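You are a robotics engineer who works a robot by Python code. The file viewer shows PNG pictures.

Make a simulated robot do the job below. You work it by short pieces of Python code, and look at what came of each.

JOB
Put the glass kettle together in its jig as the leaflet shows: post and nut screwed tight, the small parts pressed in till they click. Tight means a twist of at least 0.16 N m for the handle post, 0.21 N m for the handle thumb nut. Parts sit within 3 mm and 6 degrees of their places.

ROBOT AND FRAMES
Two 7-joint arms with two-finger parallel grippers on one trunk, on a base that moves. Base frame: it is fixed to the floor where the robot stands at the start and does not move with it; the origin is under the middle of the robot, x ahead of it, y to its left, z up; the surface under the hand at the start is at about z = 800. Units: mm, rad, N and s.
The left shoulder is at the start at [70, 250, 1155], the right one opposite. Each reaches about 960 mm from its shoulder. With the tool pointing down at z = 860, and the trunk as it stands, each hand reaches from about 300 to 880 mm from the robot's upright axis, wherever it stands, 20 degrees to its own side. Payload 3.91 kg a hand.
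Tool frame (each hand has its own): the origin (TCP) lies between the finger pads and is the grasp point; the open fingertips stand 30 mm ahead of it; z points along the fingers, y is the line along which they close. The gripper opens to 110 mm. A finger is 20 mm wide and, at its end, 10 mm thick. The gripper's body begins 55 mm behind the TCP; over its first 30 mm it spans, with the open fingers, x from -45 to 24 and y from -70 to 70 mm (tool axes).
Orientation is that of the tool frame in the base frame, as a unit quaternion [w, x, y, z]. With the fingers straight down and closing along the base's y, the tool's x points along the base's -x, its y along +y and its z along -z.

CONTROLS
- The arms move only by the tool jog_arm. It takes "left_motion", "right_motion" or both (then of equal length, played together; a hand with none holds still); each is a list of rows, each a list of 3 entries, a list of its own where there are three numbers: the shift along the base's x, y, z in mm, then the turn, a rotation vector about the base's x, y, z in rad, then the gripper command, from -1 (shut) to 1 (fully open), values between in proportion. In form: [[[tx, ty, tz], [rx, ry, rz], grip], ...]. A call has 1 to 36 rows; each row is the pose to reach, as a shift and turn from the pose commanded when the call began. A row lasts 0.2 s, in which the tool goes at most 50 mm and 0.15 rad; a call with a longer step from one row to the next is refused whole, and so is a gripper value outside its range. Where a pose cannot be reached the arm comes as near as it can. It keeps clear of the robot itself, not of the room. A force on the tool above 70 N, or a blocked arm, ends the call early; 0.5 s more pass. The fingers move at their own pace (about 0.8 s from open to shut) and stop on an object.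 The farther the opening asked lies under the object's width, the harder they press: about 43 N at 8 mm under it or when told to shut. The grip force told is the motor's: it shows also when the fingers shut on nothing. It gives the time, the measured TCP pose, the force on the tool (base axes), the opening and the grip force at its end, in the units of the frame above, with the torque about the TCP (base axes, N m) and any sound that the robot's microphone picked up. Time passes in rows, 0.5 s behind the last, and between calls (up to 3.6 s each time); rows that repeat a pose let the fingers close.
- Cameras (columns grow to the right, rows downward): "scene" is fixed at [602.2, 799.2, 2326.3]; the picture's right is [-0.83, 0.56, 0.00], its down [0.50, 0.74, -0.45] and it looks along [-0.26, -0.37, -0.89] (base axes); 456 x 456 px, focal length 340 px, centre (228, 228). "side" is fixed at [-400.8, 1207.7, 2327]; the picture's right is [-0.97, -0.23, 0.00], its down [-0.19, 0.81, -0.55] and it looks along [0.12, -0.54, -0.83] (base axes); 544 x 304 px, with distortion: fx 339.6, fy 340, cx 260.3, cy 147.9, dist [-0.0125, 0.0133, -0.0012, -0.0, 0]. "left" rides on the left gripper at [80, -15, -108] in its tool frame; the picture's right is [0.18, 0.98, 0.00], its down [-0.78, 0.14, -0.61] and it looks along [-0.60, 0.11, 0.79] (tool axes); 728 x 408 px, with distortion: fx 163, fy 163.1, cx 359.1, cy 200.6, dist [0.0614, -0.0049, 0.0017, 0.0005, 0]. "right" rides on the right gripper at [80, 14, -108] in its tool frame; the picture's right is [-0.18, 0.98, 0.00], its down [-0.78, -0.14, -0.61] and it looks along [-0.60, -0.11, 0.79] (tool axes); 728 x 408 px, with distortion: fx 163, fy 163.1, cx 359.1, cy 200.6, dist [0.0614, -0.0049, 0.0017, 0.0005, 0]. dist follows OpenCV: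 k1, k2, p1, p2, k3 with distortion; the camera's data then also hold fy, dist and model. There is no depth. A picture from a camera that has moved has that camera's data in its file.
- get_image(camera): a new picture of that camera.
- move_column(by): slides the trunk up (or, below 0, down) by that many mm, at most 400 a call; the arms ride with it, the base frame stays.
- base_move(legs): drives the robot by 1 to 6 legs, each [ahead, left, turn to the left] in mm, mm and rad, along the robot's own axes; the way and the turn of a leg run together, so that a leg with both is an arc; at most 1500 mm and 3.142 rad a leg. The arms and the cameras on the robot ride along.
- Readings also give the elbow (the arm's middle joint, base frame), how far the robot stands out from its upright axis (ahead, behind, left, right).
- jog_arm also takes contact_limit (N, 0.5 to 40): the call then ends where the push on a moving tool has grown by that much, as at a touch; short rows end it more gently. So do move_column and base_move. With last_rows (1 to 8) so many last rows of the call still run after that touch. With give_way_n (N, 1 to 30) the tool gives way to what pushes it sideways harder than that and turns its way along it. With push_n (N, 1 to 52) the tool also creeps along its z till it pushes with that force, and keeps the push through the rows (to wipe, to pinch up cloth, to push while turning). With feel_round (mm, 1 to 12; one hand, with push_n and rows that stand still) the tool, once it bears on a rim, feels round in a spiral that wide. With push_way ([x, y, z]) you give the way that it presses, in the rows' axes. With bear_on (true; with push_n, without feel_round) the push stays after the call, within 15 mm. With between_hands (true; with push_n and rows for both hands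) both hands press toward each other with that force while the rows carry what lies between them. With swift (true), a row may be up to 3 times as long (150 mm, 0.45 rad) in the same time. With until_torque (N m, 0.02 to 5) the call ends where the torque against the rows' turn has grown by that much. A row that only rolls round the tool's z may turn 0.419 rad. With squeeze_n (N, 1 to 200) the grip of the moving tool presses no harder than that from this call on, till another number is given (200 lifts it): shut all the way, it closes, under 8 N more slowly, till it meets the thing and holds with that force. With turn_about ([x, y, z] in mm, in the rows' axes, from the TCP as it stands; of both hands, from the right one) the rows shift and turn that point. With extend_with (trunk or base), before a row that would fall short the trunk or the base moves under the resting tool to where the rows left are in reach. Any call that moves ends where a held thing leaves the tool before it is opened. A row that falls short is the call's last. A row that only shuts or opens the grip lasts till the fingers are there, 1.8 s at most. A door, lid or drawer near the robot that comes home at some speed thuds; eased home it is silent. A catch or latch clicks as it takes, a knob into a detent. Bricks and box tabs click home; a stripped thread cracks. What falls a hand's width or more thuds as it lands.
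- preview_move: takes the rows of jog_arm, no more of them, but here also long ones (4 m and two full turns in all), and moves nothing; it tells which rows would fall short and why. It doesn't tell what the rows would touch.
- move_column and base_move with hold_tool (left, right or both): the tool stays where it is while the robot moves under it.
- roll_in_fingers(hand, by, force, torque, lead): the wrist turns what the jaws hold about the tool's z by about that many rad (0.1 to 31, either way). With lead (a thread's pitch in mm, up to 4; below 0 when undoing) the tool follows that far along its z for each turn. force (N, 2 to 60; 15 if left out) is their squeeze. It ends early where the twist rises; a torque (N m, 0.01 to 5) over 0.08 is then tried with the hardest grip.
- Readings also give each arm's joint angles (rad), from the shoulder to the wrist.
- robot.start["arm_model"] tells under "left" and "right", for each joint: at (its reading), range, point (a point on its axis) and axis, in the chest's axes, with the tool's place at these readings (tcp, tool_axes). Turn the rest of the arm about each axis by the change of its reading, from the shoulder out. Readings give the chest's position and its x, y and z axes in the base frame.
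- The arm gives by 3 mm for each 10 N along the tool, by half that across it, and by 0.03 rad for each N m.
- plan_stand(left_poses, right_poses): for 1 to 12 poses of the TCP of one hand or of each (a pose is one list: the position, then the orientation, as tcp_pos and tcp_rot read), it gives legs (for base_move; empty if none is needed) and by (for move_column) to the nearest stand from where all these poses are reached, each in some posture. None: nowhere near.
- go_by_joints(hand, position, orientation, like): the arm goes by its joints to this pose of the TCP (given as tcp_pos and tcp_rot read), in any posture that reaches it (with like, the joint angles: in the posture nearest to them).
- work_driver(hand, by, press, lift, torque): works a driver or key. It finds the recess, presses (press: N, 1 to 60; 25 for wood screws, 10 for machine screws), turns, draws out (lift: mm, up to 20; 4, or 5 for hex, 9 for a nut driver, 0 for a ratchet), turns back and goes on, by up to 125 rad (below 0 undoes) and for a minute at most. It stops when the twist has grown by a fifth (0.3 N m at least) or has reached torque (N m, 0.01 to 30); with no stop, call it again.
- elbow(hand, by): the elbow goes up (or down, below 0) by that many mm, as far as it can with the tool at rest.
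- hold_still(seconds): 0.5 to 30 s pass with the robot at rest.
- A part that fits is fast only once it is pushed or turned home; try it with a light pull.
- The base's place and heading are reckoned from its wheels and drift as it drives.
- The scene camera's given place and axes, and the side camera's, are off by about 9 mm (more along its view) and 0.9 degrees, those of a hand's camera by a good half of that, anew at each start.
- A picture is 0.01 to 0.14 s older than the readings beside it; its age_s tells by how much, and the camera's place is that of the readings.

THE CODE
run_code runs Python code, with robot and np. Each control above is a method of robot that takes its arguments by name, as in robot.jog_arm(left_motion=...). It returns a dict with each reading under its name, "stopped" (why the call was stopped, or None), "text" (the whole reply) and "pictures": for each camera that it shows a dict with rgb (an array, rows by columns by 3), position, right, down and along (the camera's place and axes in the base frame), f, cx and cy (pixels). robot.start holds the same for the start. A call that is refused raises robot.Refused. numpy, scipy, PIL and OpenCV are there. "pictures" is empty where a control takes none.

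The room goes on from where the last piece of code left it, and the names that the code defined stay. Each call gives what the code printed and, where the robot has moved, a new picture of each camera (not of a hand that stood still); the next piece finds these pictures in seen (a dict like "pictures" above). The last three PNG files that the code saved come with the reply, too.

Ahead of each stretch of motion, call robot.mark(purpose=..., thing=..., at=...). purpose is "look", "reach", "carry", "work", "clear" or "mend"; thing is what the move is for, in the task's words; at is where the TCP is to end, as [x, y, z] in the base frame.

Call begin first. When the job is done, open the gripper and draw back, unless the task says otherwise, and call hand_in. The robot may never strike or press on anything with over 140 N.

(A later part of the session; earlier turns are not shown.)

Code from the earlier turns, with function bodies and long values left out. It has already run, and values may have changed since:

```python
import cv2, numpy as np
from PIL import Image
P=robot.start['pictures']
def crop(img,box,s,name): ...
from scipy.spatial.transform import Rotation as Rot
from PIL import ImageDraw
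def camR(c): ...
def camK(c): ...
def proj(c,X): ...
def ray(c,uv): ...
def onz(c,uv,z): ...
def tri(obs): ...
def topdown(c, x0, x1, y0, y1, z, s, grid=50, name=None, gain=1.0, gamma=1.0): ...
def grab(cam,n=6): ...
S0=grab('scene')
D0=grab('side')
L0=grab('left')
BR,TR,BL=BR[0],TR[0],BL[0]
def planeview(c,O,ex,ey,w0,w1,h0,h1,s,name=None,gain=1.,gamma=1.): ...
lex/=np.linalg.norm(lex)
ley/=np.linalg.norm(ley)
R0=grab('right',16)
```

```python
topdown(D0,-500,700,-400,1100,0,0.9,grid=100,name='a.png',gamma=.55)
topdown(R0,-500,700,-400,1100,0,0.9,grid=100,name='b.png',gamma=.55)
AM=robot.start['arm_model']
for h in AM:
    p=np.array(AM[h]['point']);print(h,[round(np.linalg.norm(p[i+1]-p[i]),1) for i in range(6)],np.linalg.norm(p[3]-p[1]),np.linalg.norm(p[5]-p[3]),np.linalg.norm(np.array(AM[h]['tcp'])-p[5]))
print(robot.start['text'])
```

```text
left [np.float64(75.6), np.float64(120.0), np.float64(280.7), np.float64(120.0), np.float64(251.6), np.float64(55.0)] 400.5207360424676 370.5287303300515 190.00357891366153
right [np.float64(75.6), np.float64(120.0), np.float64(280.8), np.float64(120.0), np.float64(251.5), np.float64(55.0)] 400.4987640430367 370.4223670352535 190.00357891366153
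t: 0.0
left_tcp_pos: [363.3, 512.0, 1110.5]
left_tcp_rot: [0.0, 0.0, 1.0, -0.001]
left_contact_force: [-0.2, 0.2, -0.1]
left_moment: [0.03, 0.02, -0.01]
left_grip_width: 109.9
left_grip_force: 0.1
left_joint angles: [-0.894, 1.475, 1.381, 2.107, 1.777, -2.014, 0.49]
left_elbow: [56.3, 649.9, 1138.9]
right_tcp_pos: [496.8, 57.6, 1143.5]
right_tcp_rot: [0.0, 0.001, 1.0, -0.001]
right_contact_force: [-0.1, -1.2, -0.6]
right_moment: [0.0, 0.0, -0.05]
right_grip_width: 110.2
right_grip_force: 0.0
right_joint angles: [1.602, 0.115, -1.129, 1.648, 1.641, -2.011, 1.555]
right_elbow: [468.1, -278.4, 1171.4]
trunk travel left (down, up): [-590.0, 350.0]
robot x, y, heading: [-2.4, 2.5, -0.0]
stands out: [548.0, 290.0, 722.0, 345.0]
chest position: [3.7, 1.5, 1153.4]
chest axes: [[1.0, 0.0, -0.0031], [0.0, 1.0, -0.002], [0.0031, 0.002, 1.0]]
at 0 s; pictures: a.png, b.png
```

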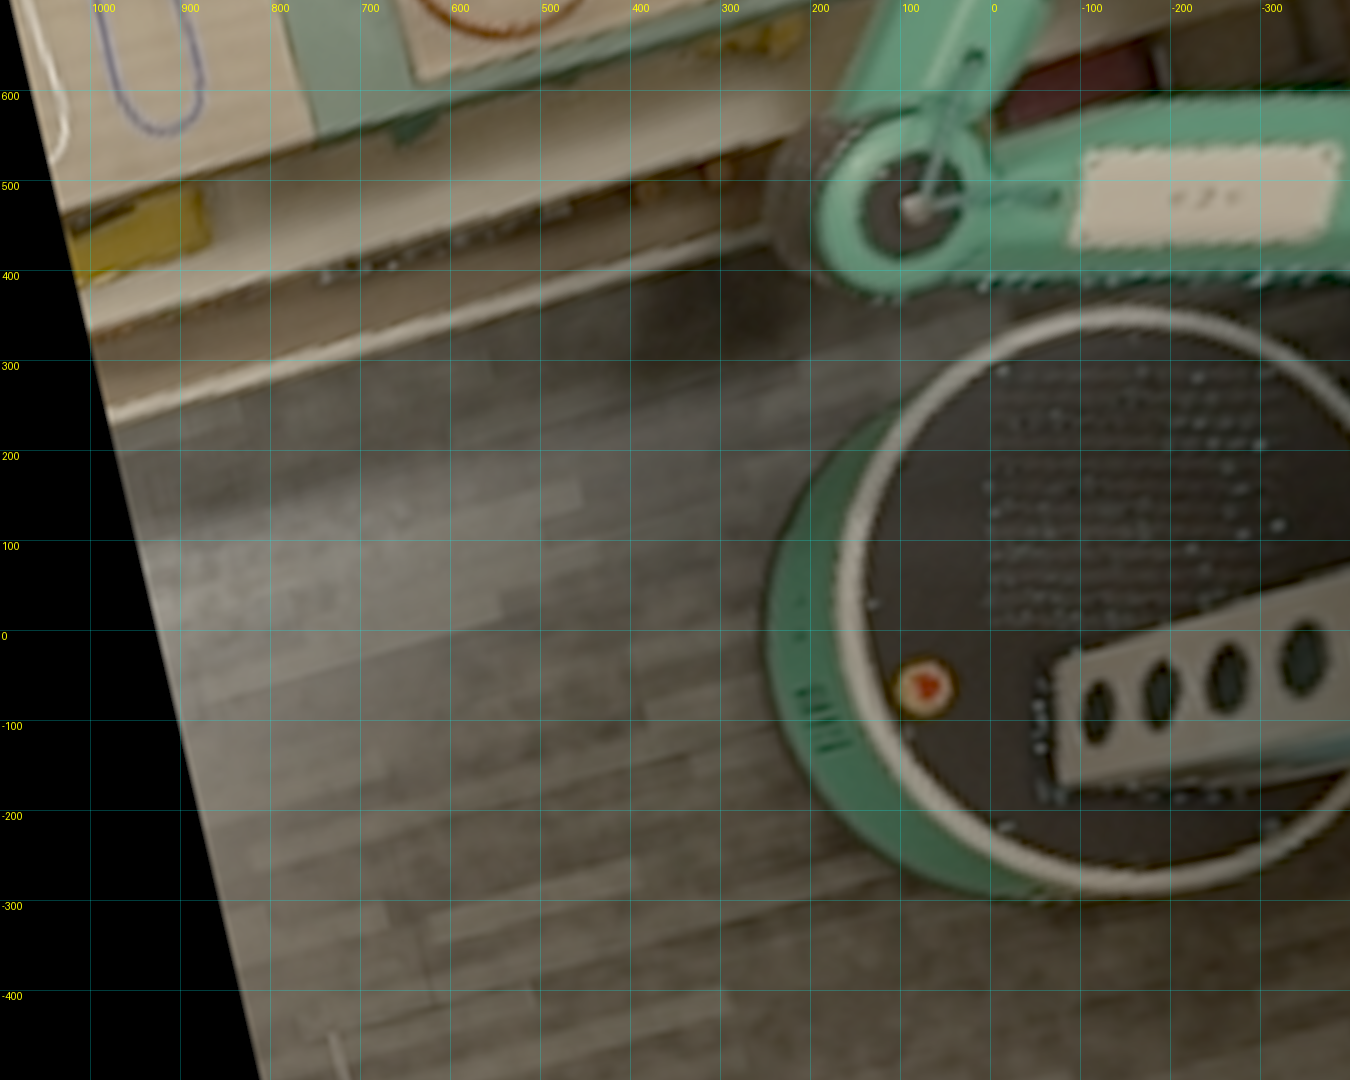

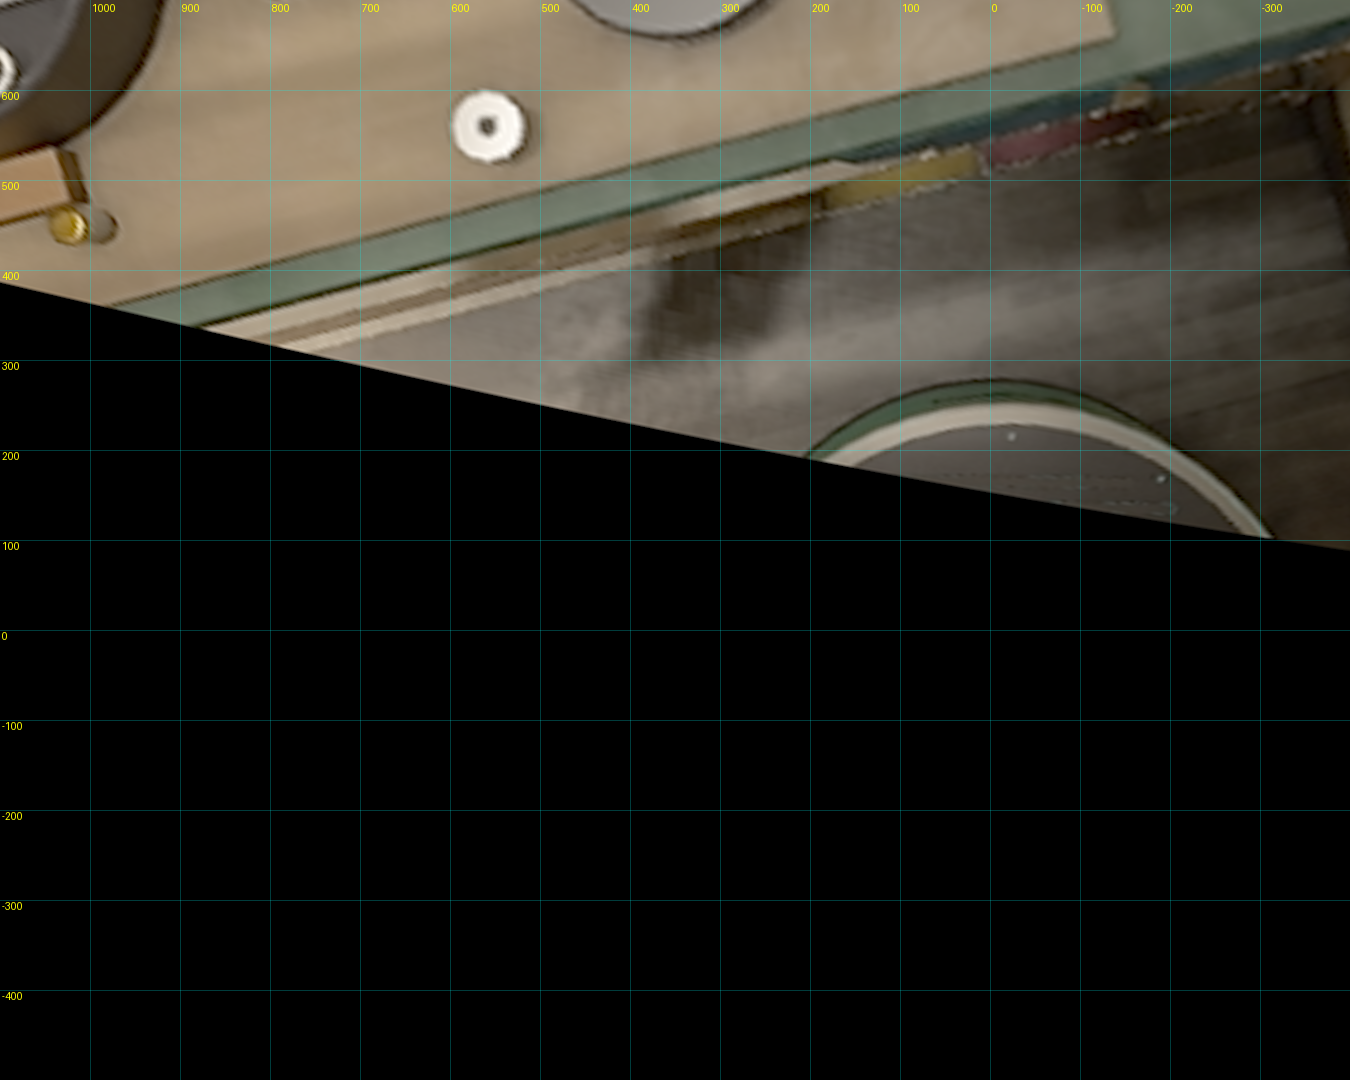

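```python
robot.mark(purpose="reach",thing="glass kettle jig and its parts",at=[507,497,1143])
r=robot.base_move(legs=[[87.5,297.4,0.272]])
print(r['text'])
```

```text
t: 2.7
left_tcp_pos: [262.2, 900.5, 1111.8]
left_tcp_rot: [-0.001, -0.132, 0.991, -0.001]
left_contact_force: [0.1, 0.1, 0.7]
left_moment: [0.04, 0.02, 0.0]
left_grip_width: 109.9
left_grip_force: 0.1
left_joint angles: [-0.894, 1.477, 1.381, 2.105, 1.778, -2.014, 0.492]
left_elbow: [-69.6, 952.7, 1141.1]
right_tcp_pos: [510.7, 497.1, 1144.4]
right_tcp_rot: [0.0, -0.132, 0.991, -0.001]
right_contact_force: [0.3, 0.3, 0.1]
right_moment: [0.02, -0.01, 0.04]
right_grip_width: 110.2
right_grip_force: 0.1
right_joint angles: [1.604, 0.115, -1.129, 1.648, 1.641, -2.012, 1.555]
right_elbow: [570.2, 164.4, 1175.5]
trunk travel left (down, up): [-590.0, 350.0]
robot x, y, heading: [42.5, 311.2, 0.267]
stands out: [548.0, 290.0, 722.0, 346.0]
chest position: [47.9, 312.6, 1154.4]
chest axes: [[0.965, 0.2624, -0.0031], [-0.2624, 0.965, -0.0017], [0.0025, 0.0025, 1.0]]
at 3 s; pictures: scene, right, left, side
```

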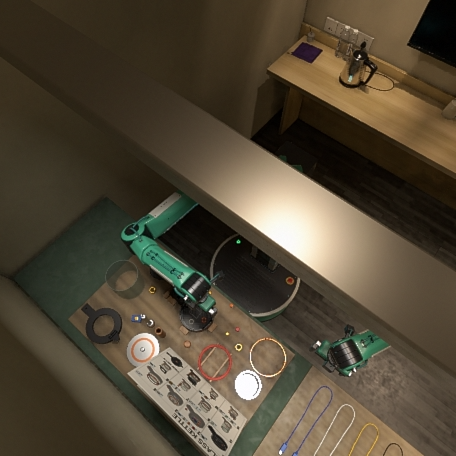

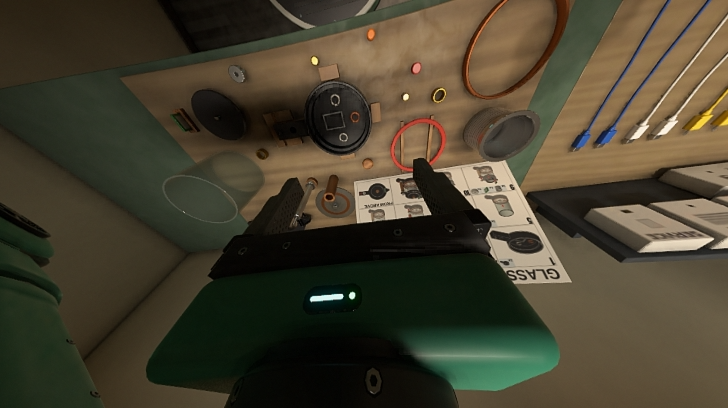

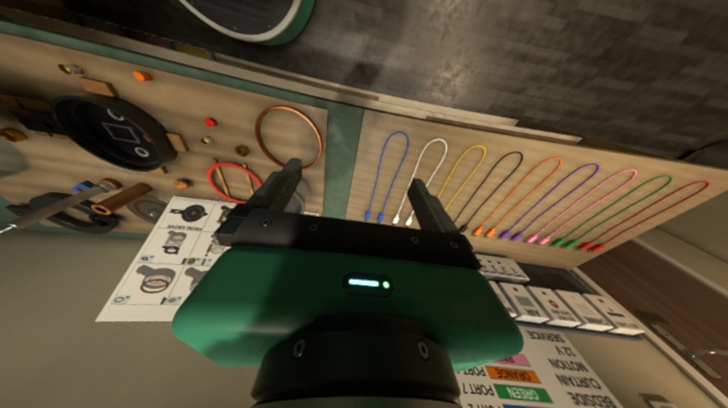

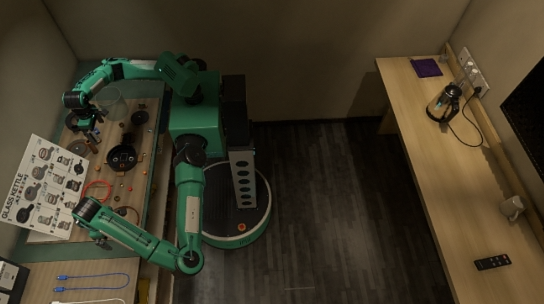

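```python
TH=0.272
EA=np.array([np.cos(TH),np.sin(TH),0]);EL=np.array([-np.sin(TH),np.cos(TH),0]);EZ=np.array([0,0,1.])
def B(a,l,z): return a*EA+l*EL+z*EZ
def toB(p): p=np.asarray(p,float); return np.stack([p@EA,p@EL,p[...,2]],-1)
def q2R(q): return Rot.from_quat([q[1],q[2],q[3],q[0]]).as_matrix()
def R2q(R): q=Rot.from_matrix(R).as_quat(); return [float(q[3]),float(q[0]),float(q[1]),float(q[2])]
def rv(v): return Rot.from_rotvec(v).as_matrix()
RD=np.array([[-1,0,0],[0,1,0],[0,0,-1.]])
def Rdown(yaw_deg=0,pitch_deg=0,roll_deg=0):
    # yaw relative to the board; pitch>0 swings the fingers forward (away from the camera side)
    return rv([0,0,TH+np.radians(yaw_deg)])@rv([0,-np.radians(pitch_deg),0])@rv([np.radians(roll_deg),0,0])@RD
ST={'r':r}
GRIP={'left':1.0,'right':1.0}
def upd(r):
    if 'left_tcp_pos' in r: ST['r']=r
    return r
def pose(h,r=None):
    r=r or ST['r']; return np.array(r[h+'_tcp_pos'],float),q2R(r[h+'_tcp_rot'])
def g(w): return float(np.clip(w/55.-1,-1,1))
V={}
def snap(h,name,n=8):
    c=grab(h,n); c['hand']=h
    if h in('left','right'):
        c['tcp'],c['Rt']=pose(h); c['w']=ST['r'][h+'_grip_width']
    V[name]=c; return c
for nm,c,h in(('R0',R0,'right'),('L0',L0,'left')):
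    c['hand']=h;c['tcp'],c['Rt']=pose(h,robot.start);c['w']=robot.start[h+'_grip_width'];V[nm]=c
R1=snap('right','R1',12);L1=snap('left','L1',12);S1=snap('scene','S1',4);D1=snap('side','D1',4)
NOM={}
for nm in('R0','R1','L0','L1'):
    c=V[nm];t=c['Rt'].T@(c['position']-c['tcp']);Rc=camR(c)@c['Rt'];print(nm,t.round(2),Rc.round(4).tolist())
    NOM[c['hand']]=(t,Rc)
def simcam(h,p,R):
    t,Rc=NOM[h];c=dict(V['R1' if h=='right' else 'L1']);M=Rc@R.T
    c.update(position=p+R@t,right=M[0],down=M[1],along=M[2]);return c
maskR=np.zeros((408,728),np.uint8)
cv2.fillPoly(maskR,[np.array([(288,175),(303,177),(303,200),(292,230),(428,214),(411,160),(426,156),(448,175),(475,208),(492,222),(492,255),(562,348),(556,370),(460,408),(230,408),(145,380),(148,355),(208,275),(235,235)])],1)
ln=np.cross(lex,ley)
pts=np.array([BR+lex*u+ley*v for u in(-400,-310,-210,-110) for v in(15,90,178,265)])
best=[]
for a in range(600,800,20):
  for l in range(340,640,30):
    for z in range(960,1160,20):
      for pit in range(20,70,5):
        p=B(a,l,z);R=Rdown(0,pit)
        if (p+30*R[:,2]-BR)@ln<70: continue
        c=simcam('right',p,R);uv=proj(c,pts)
        if (uv[:,0]<3).any()or(uv[:,0]>724).any()or(uv[:,1]<3).any()or(uv[:,1]>404).any():continue
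        if maskR[uv[:,1].astype(int),uv[:,0].astype(int)].any():continue
        J=np.stack([proj(c,pts+lex)-uv,proj(c,pts+ley)-uv],-1);sv=np.linalg.svd(J)[1]
        best.append((round(float(sv[:,1].min()),2),round(float(np.sqrt(sv.prod(1)).mean()),2),a,l,z,pit))
best.sort(reverse=True);print(best[:12]);print(toB(pose('right')[0]),toB(pose('left')[0]),toB(BR),toB(TR))
def topB(c,a0,a1,l0,l1,z,s,grid=50,name=None,gain=1.0,gamma=.8):
    I=planeview(c,z*EZ,-EL,EA,-l1,-l0,a0,a1,s,None,gain,gamma);d=ImageDraw.Draw(I,'RGBA')
    if grid:
        for x in np.arange(np.ceil(a0/grid)*grid,a1,grid):
            d.line([(0,(a1-x)*s),(I.width,(a1-x)*s)],fill=(0,255,255,50));d.text((2,(a1-x)*s),str(int(x)),fill=(255,255,0))
        for y in np.arange(np.ceil(l0/grid)*grid,l1,grid):
            d.line([((l1-y)*s,0),((l1-y)*s,I.height)],fill=(0,255,255,50));d.text(((l1-y)*s+2,2),str(int(y)),fill=(255,255,0))
    if name:I.save(name)
    return I
topB(R1,460,960,-150,750,800,1.7,name='a.png')
topB(L1,460,960,-150,750,800,1.7,name='b.png')
```

```text
R0 [  80.43   13.03 -105.83] [[-0.1786, 0.9839, -0.0003], [-0.7757, -0.141, -0.6152], [-0.6053, -0.1096, 0.7884]]
R1 [  82.51   13.14 -106.3 ] [[-0.177, 0.9842, 0.0003], [-0.7775, -0.1396, -0.6132], [-0.6034, -0.1087, 0.79]]
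L0 [  80.5   -13.72 -108.27] [[0.1772, 0.9842, -0.001], [-0.7768, 0.1393, -0.6142], [-0.6044, 0.1096, 0.7891]]
L1 [  80.62  -15.37 -106.79] [[0.1781, 0.984, -0.0003], [-0.7751, 0.1401, -0.6161], [-0.6062, 0.11, 0.7876]]
[(0.54, 0.66, 780, 430, 1080, 25), (0.52, 0.64, 780, 430, 1100, 25), (0.51, 0.62, 780, 430, 1120, 25), (0.51, 0.6, 780, 430, 1100, 20), (0.5, 0.65, 780, 520, 1080, 30), (0.5, 0.65, 760, 430, 1080, 30), (0.5, 0.61, 780, 340, 1140, 20), (0.5, 0.59, 780, 520, 1100, 25), (0.5, 0.58, 780, 430, 1120, 20), (0.5, 0.56, 780, 520, 1100, 20), (0.49, 0.63, 780, 520, 1100, 30), (0.49, 0.63, 760, 430, 1100, 30)]
[ 625.47448545  341.62050297 1144.4       ] [ 494.48727834  796.95132948 1111.8       ] [800.96348856 292.28903915 802.45719168] [ 954.92705462  292.3683664  1062.44970603]
at 3 s; pictures: a.png, b.png
```

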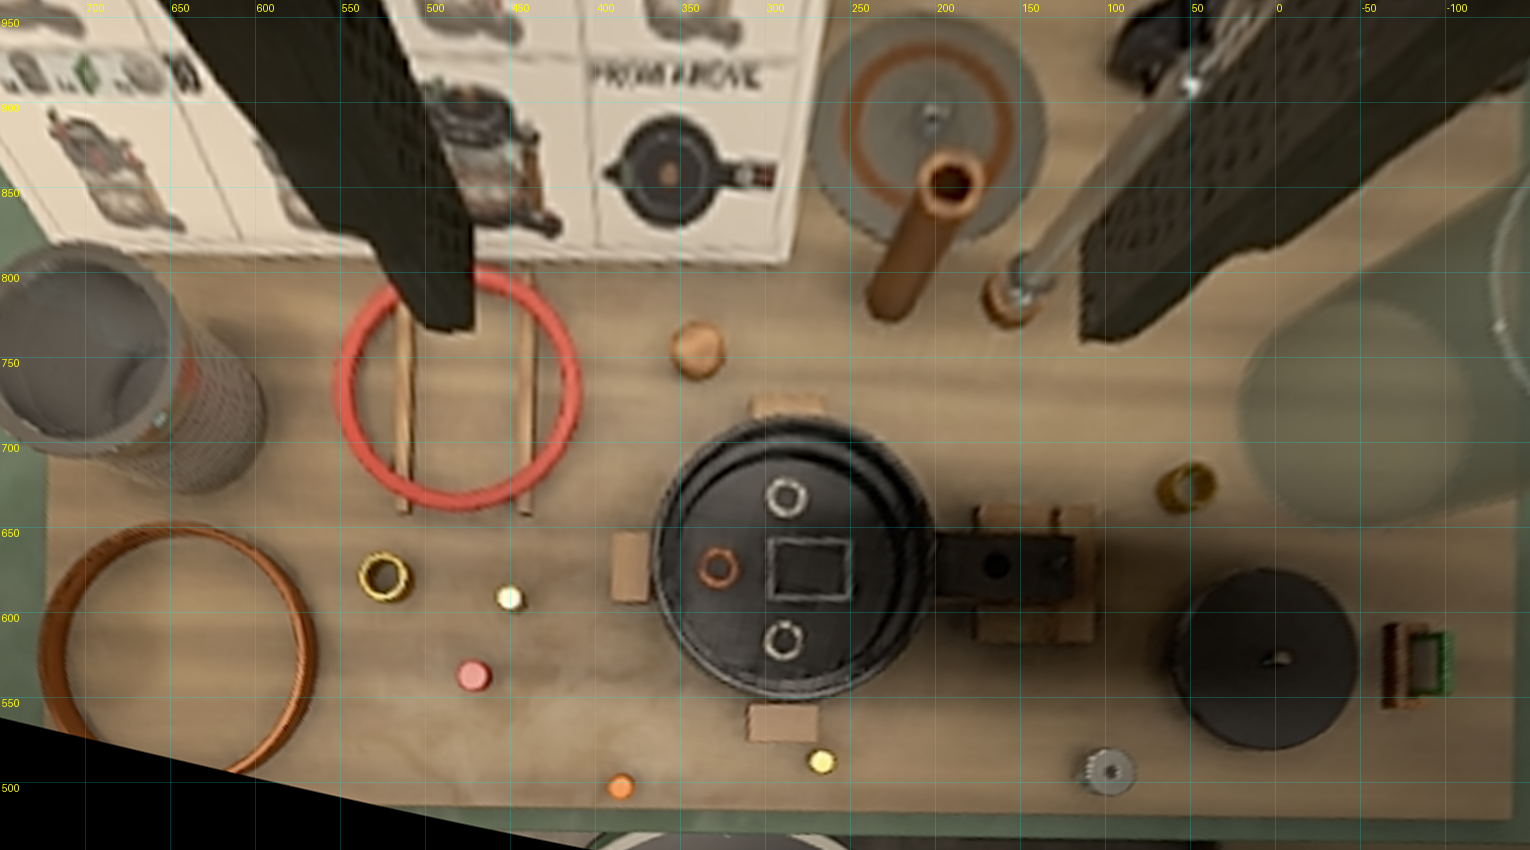

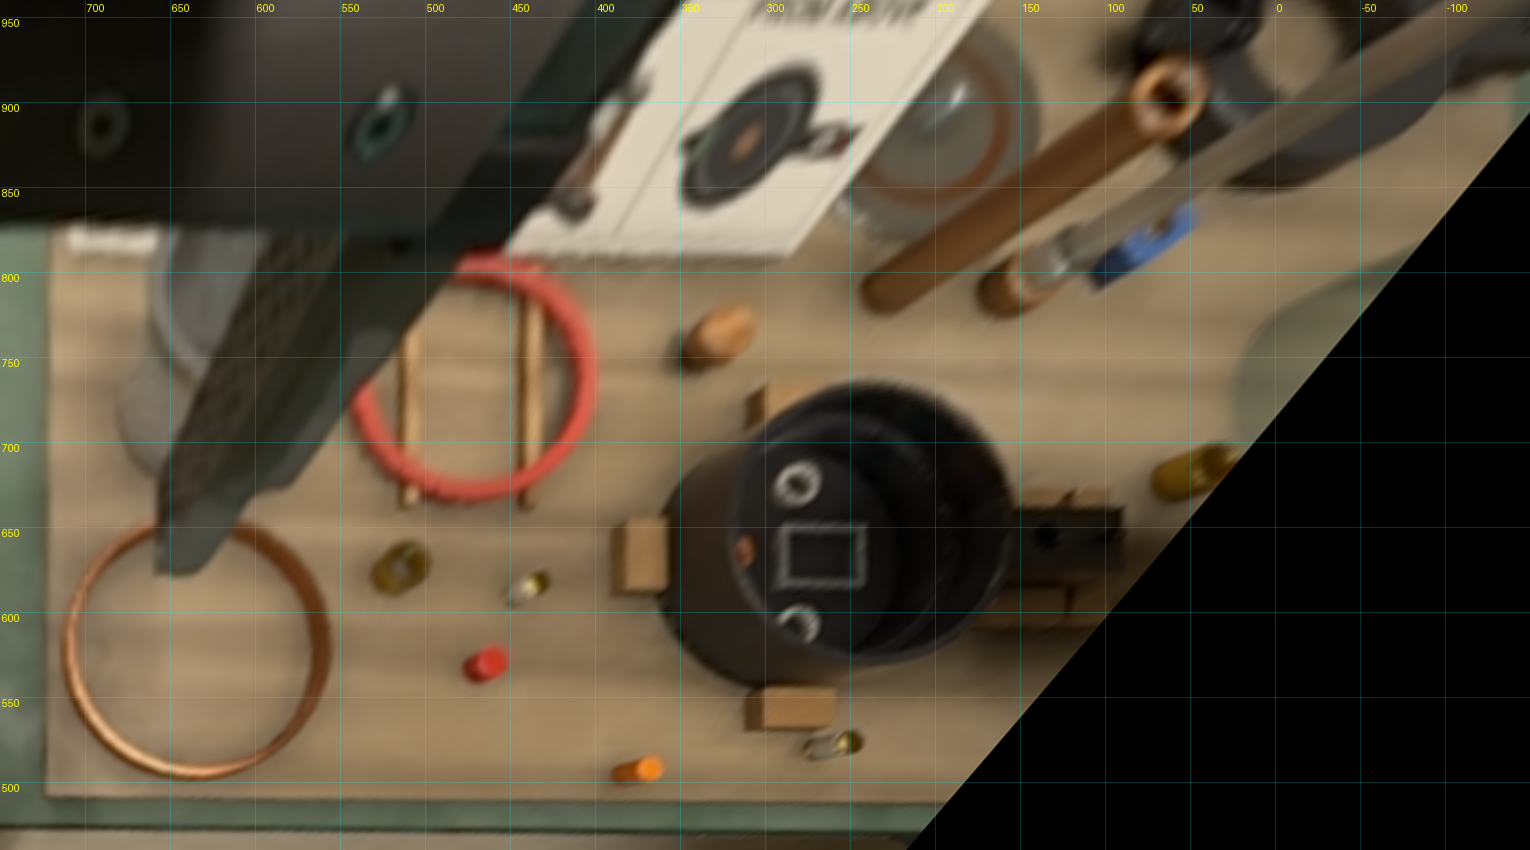

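```python
planeview(R1,BR,lex,ley,-440,20,-20,310,3.2,'a.png',gain=1.3)
for i in range(3):
    c=robot.get_image(camera='right')['pictures']['right'];print(c['position'],c['along'],c['age_s'])
maskL=np.zeros((408,728),np.uint8)
cv2.fillPoly(maskL,[np.array([(290,156),(305,158),(303,185),(283,211),(420,216),(406,188),(414,177),(425,181),(458,228),(483,255),(483,275),(525,335),(520,358),(470,408),(250,408),(175,340),(172,318),(215,255),(215,228),(235,203),(270,172)])],1)
def search(pts,yaws=(0,)):
  best=[]
  for a in range(660,900,20):
    for l in range(480,760,30):
      for z in range(900,1160,20):
        for pit in range(10,75,5):
         for yw in yaws:
          p=B(a,l,z);R=Rdown(yw,pit)
          if min((p+30*R[:,2]+s*65*R[:,1]-BR)@ln for s in(-1,1))<40: continue
          c=simcam('left',p,R);uv=proj(c,pts)
          if (uv[:,0]<3).any()or(uv[:,0]>724).any()or(uv[:,1]<3).any()or(uv[:,1]>404).any():continue
          if maskL[uv[:,1].astype(int),uv[:,0].astype(int)].any():continue
          J=np.stack([proj(c,pts+lex)-uv,proj(c,pts+ley)-uv],-1);sv=np.linalg.svd(J)[1]
          best.append((round(float(np.sqrt(sv.prod(1)).mean()),2),round(float(sv[:,1].min()),2),a,l,z,pit,yw))
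  best.sort(reverse=True);return best[:10]
print(search(np.array([BR+lex*u+ley*v for u in(-310,-260,-210) for v in(130,178,268)])))
print(search(np.array([BR+lex*u+ley*v for u in(-400,-310,-210) for v in(20,90,178,268)])))
```

```text
[ 427.6  488.4 1250.7] [ 0.611   0.0515 -0.7899] 0.035
[ 427.6  488.4 1250.7] [ 0.611   0.0515 -0.7899] 0.035
[ 427.6  488.4 1250.7] [ 0.611   0.0515 -0.7899] 0.035
[(1.28, 0.89, 800, 750, 940, 10, 0), (1.27, 0.88, 820, 750, 960, 10, 0), (1.21, 0.82, 860, 750, 1040, 35, 0), (1.21, 0.63, 840, 750, 1020, 50, 0), (1.18, 0.89, 780, 750, 920, 15, 0), (1.18, 0.52, 840, 540, 1040, 70, 0), (1.17, 0.67, 840, 750, 1040, 45, 0), (1.17, 0.41, 820, 750, 1000, 70, 0), (1.16, 0.82, 780, 750, 940, 10, 0), (1.16, 0.67, 840, 750, 1020, 45, 0)]
[(0.79, 0.33, 760, 480, 1000, 60, 0), (0.77, 0.3, 740, 480, 1000, 65, 0), (0.77, 0.27, 740, 480, 980, 70, 0), (0.76, 0.54, 860, 750, 1080, 10, 0), (0.76, 0.36, 760, 480, 1020, 55, 0), (0.76, 0.31, 740, 570, 980, 65, 0), (0.74, 0.61, 860, 660, 1080, 15, 0), (0.74, 0.42, 780, 480, 1040, 45, 0), (0.74, 0.33, 740, 480, 1020, 60, 0), (0.74, 0.27, 740, 540, 960, 70, 0)]
at 3 s; pictures: a.png
```

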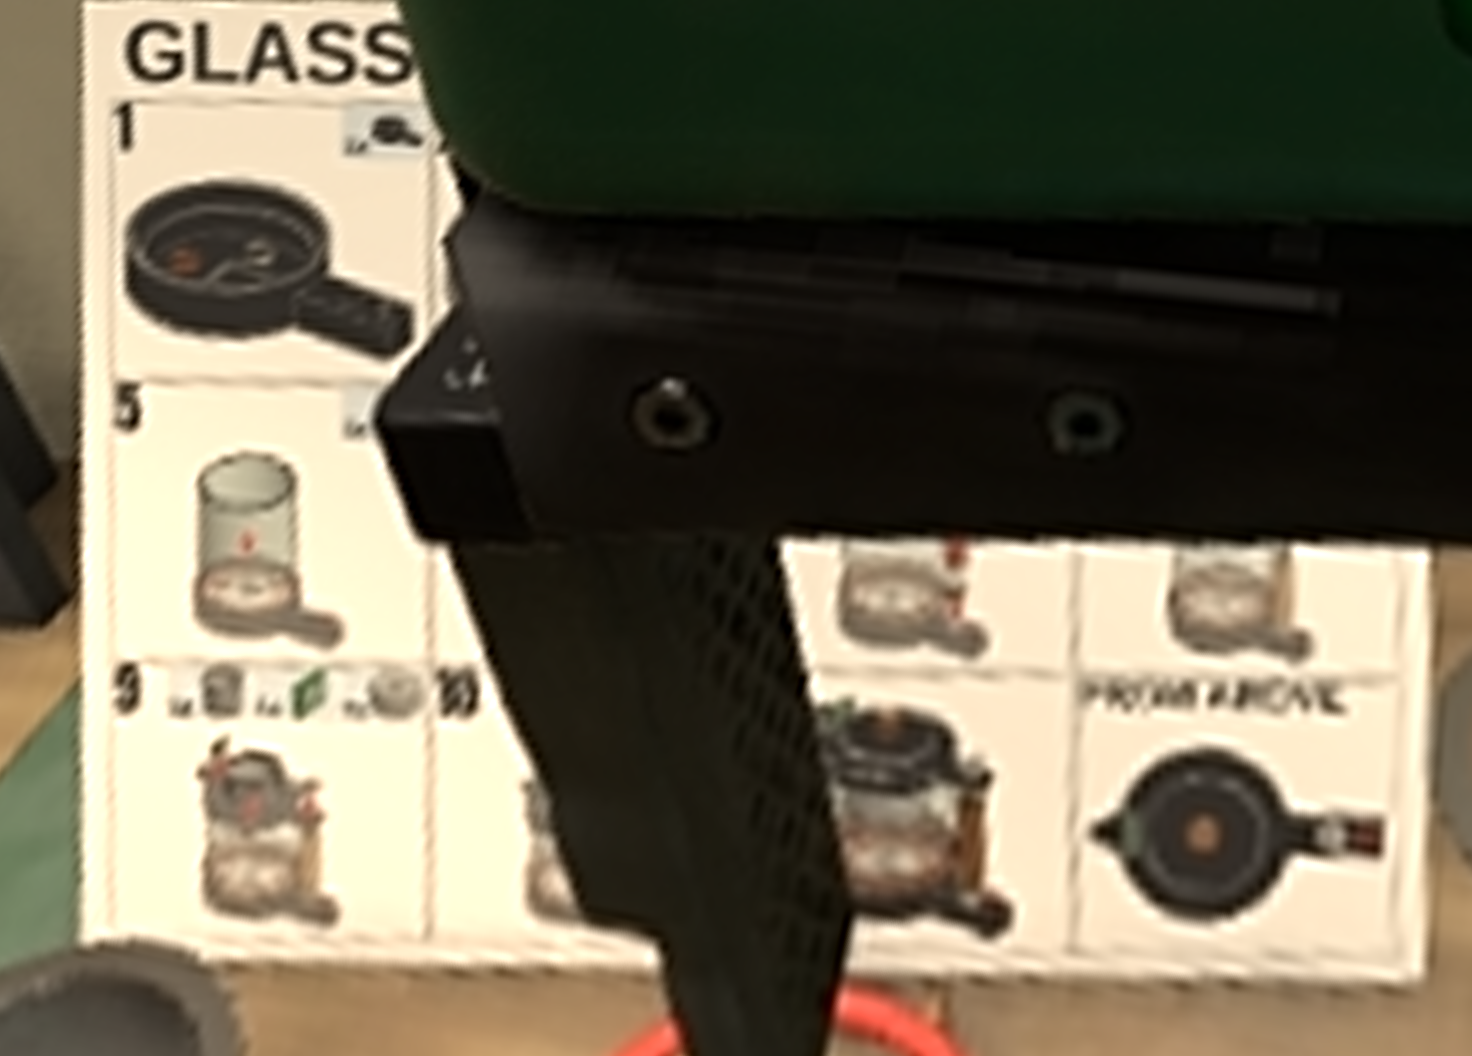

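```python
from scipy.spatial.transform import Slerp
def dense(h,wps,blend=40,step=45,astep=0.135,start=None):
    p0,R0_=start or pose(h)
    Pn=[p0];Rn=[R0_];Gn=[GRIP[h]]
    for w in wps:
        Pn.append(np.array(w[0],float) if w[0] is not None else Pn[-1]);Rn.append(w[1] if len(w)>1 and w[1] is not None else Rn[-1]);Gn.append(w[2] if len(w)>2 and w[2] is not None else Gn[-1])
    n=len(Pn)-1;Pn=np.array(Pn);t=np.linspace(0,n,n*200+1)
    Pd=np.stack([np.interp(t,np.arange(n+1),Pn[:,k]) for k in range(3)],1)
    for i in range(1,n):
        a=np.linalg.norm(Pn[i]-Pn[i-1]);b=np.linalg.norm(Pn[i+1]-Pn[i])
        if min(a,b)<1e-3:continue
        bl=blend[i-1] if hasattr(blend,'__len__') else blend
        d=min(bl,.5*a,.5*b)
        if d<=0: continue
        t0=i-d/a;t1=i+d/b;m=(t>=t0)&(t<=t1);tt=t[m]
        u=np.where(tt<i,.5*(tt-t0)/(i-t0),.5+.5*(tt-i)/(t1-i))[:,None]
        A=Pn[i]+(Pn[i-1]-Pn[i])*d/a;C=Pn[i]+(Pn[i+1]-Pn[i])*d/b
        Pd[m]=(1-u)**2*A+2*u*(1-u)*Pn[i]+u*u*C
    sl=Slerp(np.arange(n+1),Rot.from_matrix(np.array(Rn)));Rd=sl(t)
    Gd=np.interp(t,np.arange(n+1),Gn)
    st=np.array([(w[3] if len(w)>3 and w[3] else step) for w in wps])[np.minimum(t[:-1].astype(int),n-1)]
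    ds=np.maximum(np.linalg.norm(np.diff(Pd,axis=0),axis=1)/st,(Rd[1:]*Rd[:-1].inv()).magnitude()/astep)+1e-7
    s=np.r_[0,np.cumsum(ds)]
    return dict(p0=p0,R0=R0_,t=t,P=Pd,sl=sl,G=Gd,s=s)
def sample(D,N):
    w=np.ones(N)
    if N>=4:w[0]=.55;w[-1]=.35;w[-2]=.75
    elif N>=2:w[-1]=.6
    f=np.cumsum(w)/w.sum();tt=np.clip(np.interp(f*D['s'][-1],D['s'],D['t']),0,D['t'][-1])
    rows=[]
    for x in tt:
        p=np.array([np.interp(x,D['t'],D['P'][:,k]) for k in range(3)])
        rr=(D['sl'](x)*Rot.from_matrix(D['R0']).inv()).as_rotvec()
        rows.append([(p-D['p0']).round(3).tolist(),rr.round(5).tolist(),round(float(np.interp(x,D['t'],D['G'])),4)])
    return rows
def nrows(D):
    L=D['s'][-1]
    return int(np.ceil(L+1.35)) if L>1.6 else (2 if L>.3 else 1)
def brief(r,hs=('left','right')):
    for h in hs:
        p,R=pose(h,r);e=Rot.from_matrix(rv([0,0,-TH])@R@RD.T).as_euler('ZYX',degrees=True)
        print(h,'B',toB(p).round(1),'ypr',(e*[1,-1,1]).round(2),'F',toB(r[h+'_contact_force']).round(1),'M',toB(r[h+'_moment']).round(2),'w',r[h+'_grip_width'],r[h+'_grip_force'],'q',r[h+'_joint angles'],'elb',toB(r[h+'_elbow']).round(0))
    known=('left_','right_','trunk travel','robot x','stands out','chest ')
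    print(' | '.join(l for l in r['text'].split('\n') if not l.startswith(known)),'| stopped:',r['stopped'],'| chest z',r['chest position'][2])
def plan(left=None,right=None,hold=0,**kw):
    Ds={h:dense(h,w,**kw) for h,w in(('left',left),('right',right)) if w}
    N=max(nrows(D) for D in Ds.values())
    out={h+'_motion':sample(D,N) for h,D in Ds.items()}
    for k in out: out[k]+= [out[k][-1]]*hold
    return out
def run(m,quiet=False,**kw):
    r=upd(robot.jog_arm(**m,**kw))
    for k in m: GRIP[k.split('_')[0]]=m[k][-1][2]
    if not quiet: brief(r,[k.split('_')[0] for k in m])
    return r
def prev(m):
    r=robot.preview_move(**m);print(len(next(iter(m.values()))),'rows:',r['text']);return r
def mark(purpose,thing,p): robot.mark(purpose=purpose,thing=thing,at=[round(float(x),1) for x in p])
tgt=B(790,420,1075)
m=plan(right=[(tgt,Rdown(0,28))]);prev(m)
```

```text
6 rows: every row is in reach
at 3 s; pictures: scene, side
```

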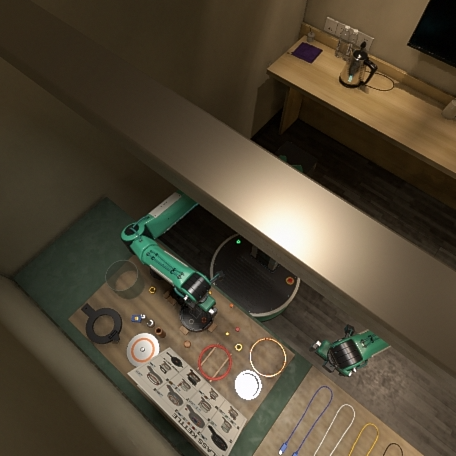

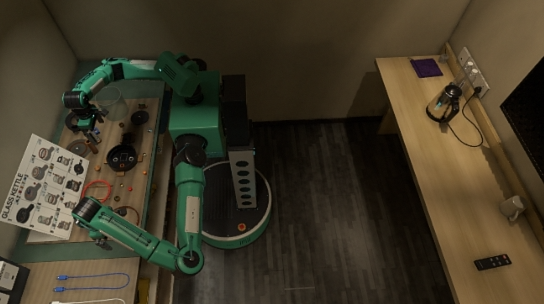

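```python
mark("look","leaflet",tgt)
r=run(m)
R2=snap('right','R2',16)
planeview(R2,BR,lex,ley,-440,20,-20,310,3.4,'a.png',gain=1.1)
```

```text
right B [ 789.5  417.8 1073.2] ypr [-0.03 27.77 -0.18] F [ 0.1 -0.4 -0.7] M [-0.03  0.04 -0.02] w 110.2 0.0 q [1.696, -0.021, -1.501, 1.314, 1.201, -1.546, 1.321] elb [ 594.   61. 1204.]
t: 4.9 | right joints allow a turn about the tool's z of: [2.269, -4.363] | stopped: None | chest z 1155.3
at 5 s; pictures: scene, right, side, a.png
```

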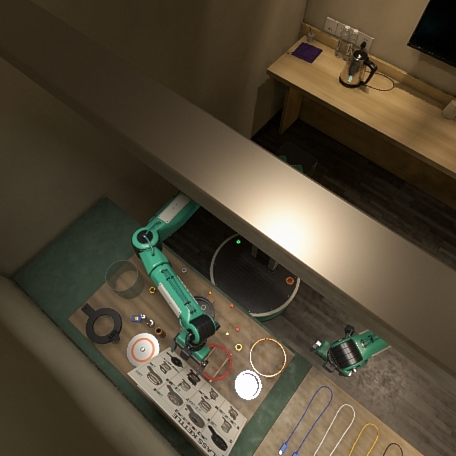

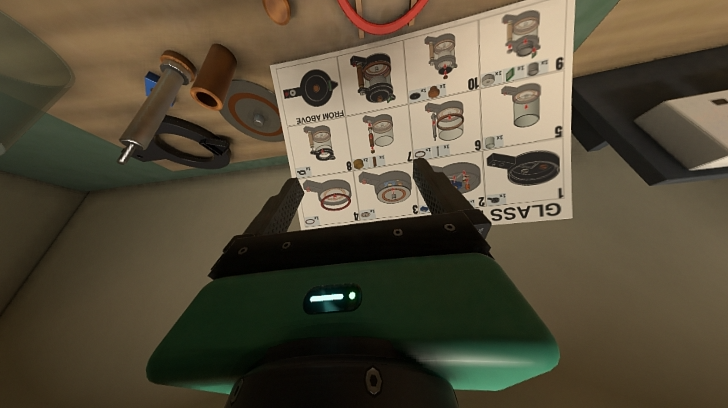

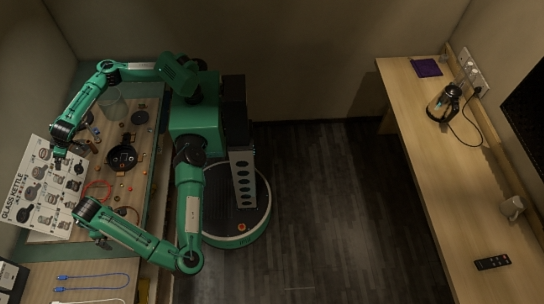

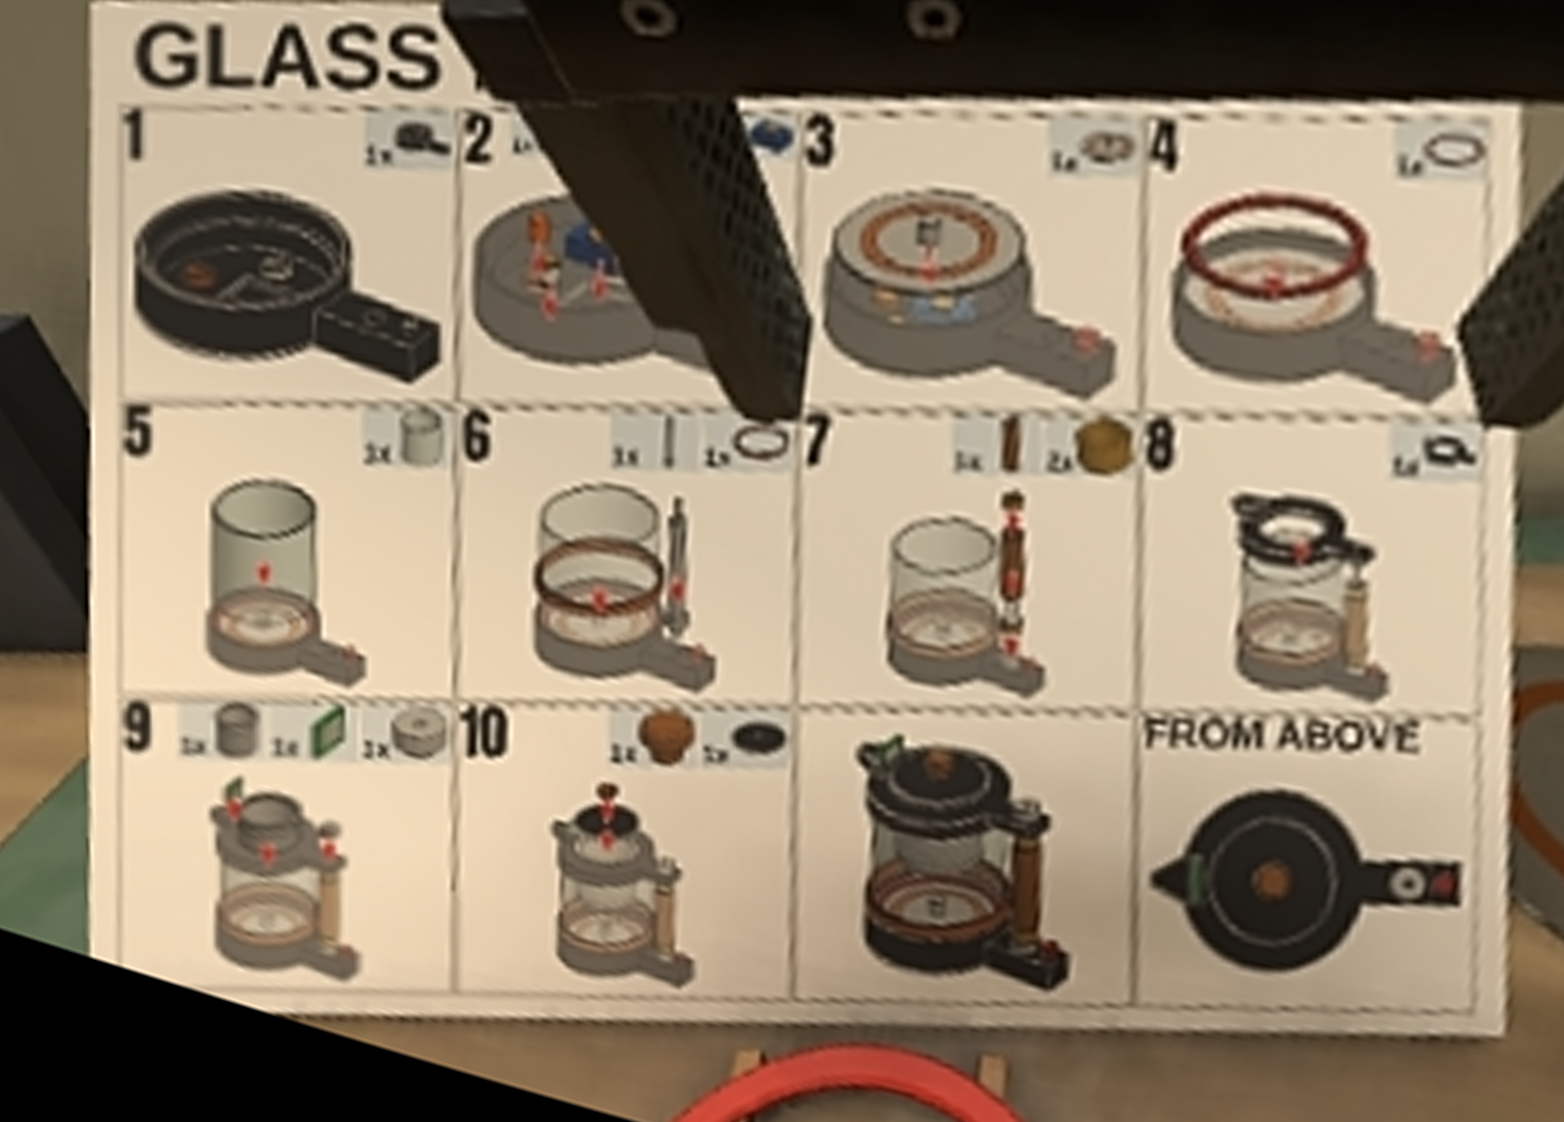

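```python
def show(c,box,s,name=None,pts=None,curves=None,gain=1.,gamma=.75,ticks=10,rot=False):
    x0,y0,x1,y1=[int(round(b)) for b in box]
    us=x0+(np.arange(int((x1-x0)*s))+.5)/s;vs=y0+(np.arange(int((y1-y0)*s))+.5)/s
    U,Vv=np.meshgrid(us,vs)
    im=cv2.remap(np.asarray(c['rgb'],np.float32),U.astype(np.float32),Vv.astype(np.float32),cv2.INTER_CUBIC)
    I=Image.fromarray((np.clip(im*gain/255,0,1)**gamma*255).astype(np.uint8));d=ImageDraw.Draw(I,'RGBA')
    if ticks:
        for x in range(int(np.ceil(x0/ticks)*ticks),x1,ticks): d.line([((x-x0)*s,0),((x-x0)*s,6)],fill=(255,255,0));d.text(((x-x0)*s+2,6),str(x),fill=(255,255,0))
        for y in range(int(np.ceil(y0/ticks)*ticks),y1,ticks): d.line([(0,(y-y0)*s),(6,(y-y0)*s)],fill=(255,255,0));d.text((8,(y-y0)*s-4),str(y),fill=(255,255,0))
    cols=[(0,255,255),(255,0,255),(0,255,0),(255,255,0),(255,128,0),(100,100,255)]
    if pts is not None:
        for i,(u,v) in enumerate(proj(c,np.array(pts).reshape(-1,3))):
            x,y=(u-x0)*s,(v-y0)*s;d.line([(x-4,y),(x+4,y)],fill=(0,255,255));d.line([(x,y-4),(x,y+4)],fill=(0,255,255))
    for i,cu in enumerate(curves or []):
        for u,v in proj(c,cu):
            x,y=(u-x0)*s,(v-y0)*s;d.ellipse([x-1,y-1,x+.6,y+.6],fill=cols[i%6])
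    if rot:I=I.rotate(180)
    if name:I.save(name)
    return I
def fingerpts(c):
    w=c['w']/2
    return np.array([c['tcp']+c['Rt']@np.array([x,s*y,30]) for s in(-1,1) for y in(w,w+10) for x in(-10,10)])
def hcat(Is,name):
    W=sum(i.width for i in Is);H=max(i.height for i in Is);O=Image.new('RGB',(W,H));x=0
    for i in Is:O.paste(i,(x,0));x+=i.width
    if name:O.save(name)
    return O
def vcat(Is,name):
    W=max(i.width for i in Is);H=sum(i.height for i in Is);O=Image.new('RGB',(W,H));y=0
    for i in Is:O.paste(i,(0,y));y+=i.height
    if name:O.save(name)
    return O
hcat([show(R2,(240,165,320,245),9,pts=fingerpts(R2),gamma=.5),show(R2,(400,148,480,228),9,pts=fingerpts(R2),gamma=.5)],'a.png')
hcat([show(L1,(240,145,320,225),9,pts=fingerpts(L1),gamma=.5),show(L1,(395,165,475,245),9,pts=fingerpts(L1),gamma=.5)],'b.png')
show(R2,(100,30,300,185),7,'c.png',ticks=20)
```

```text
at 5 s; pictures: a.png, b.png, c.png
```

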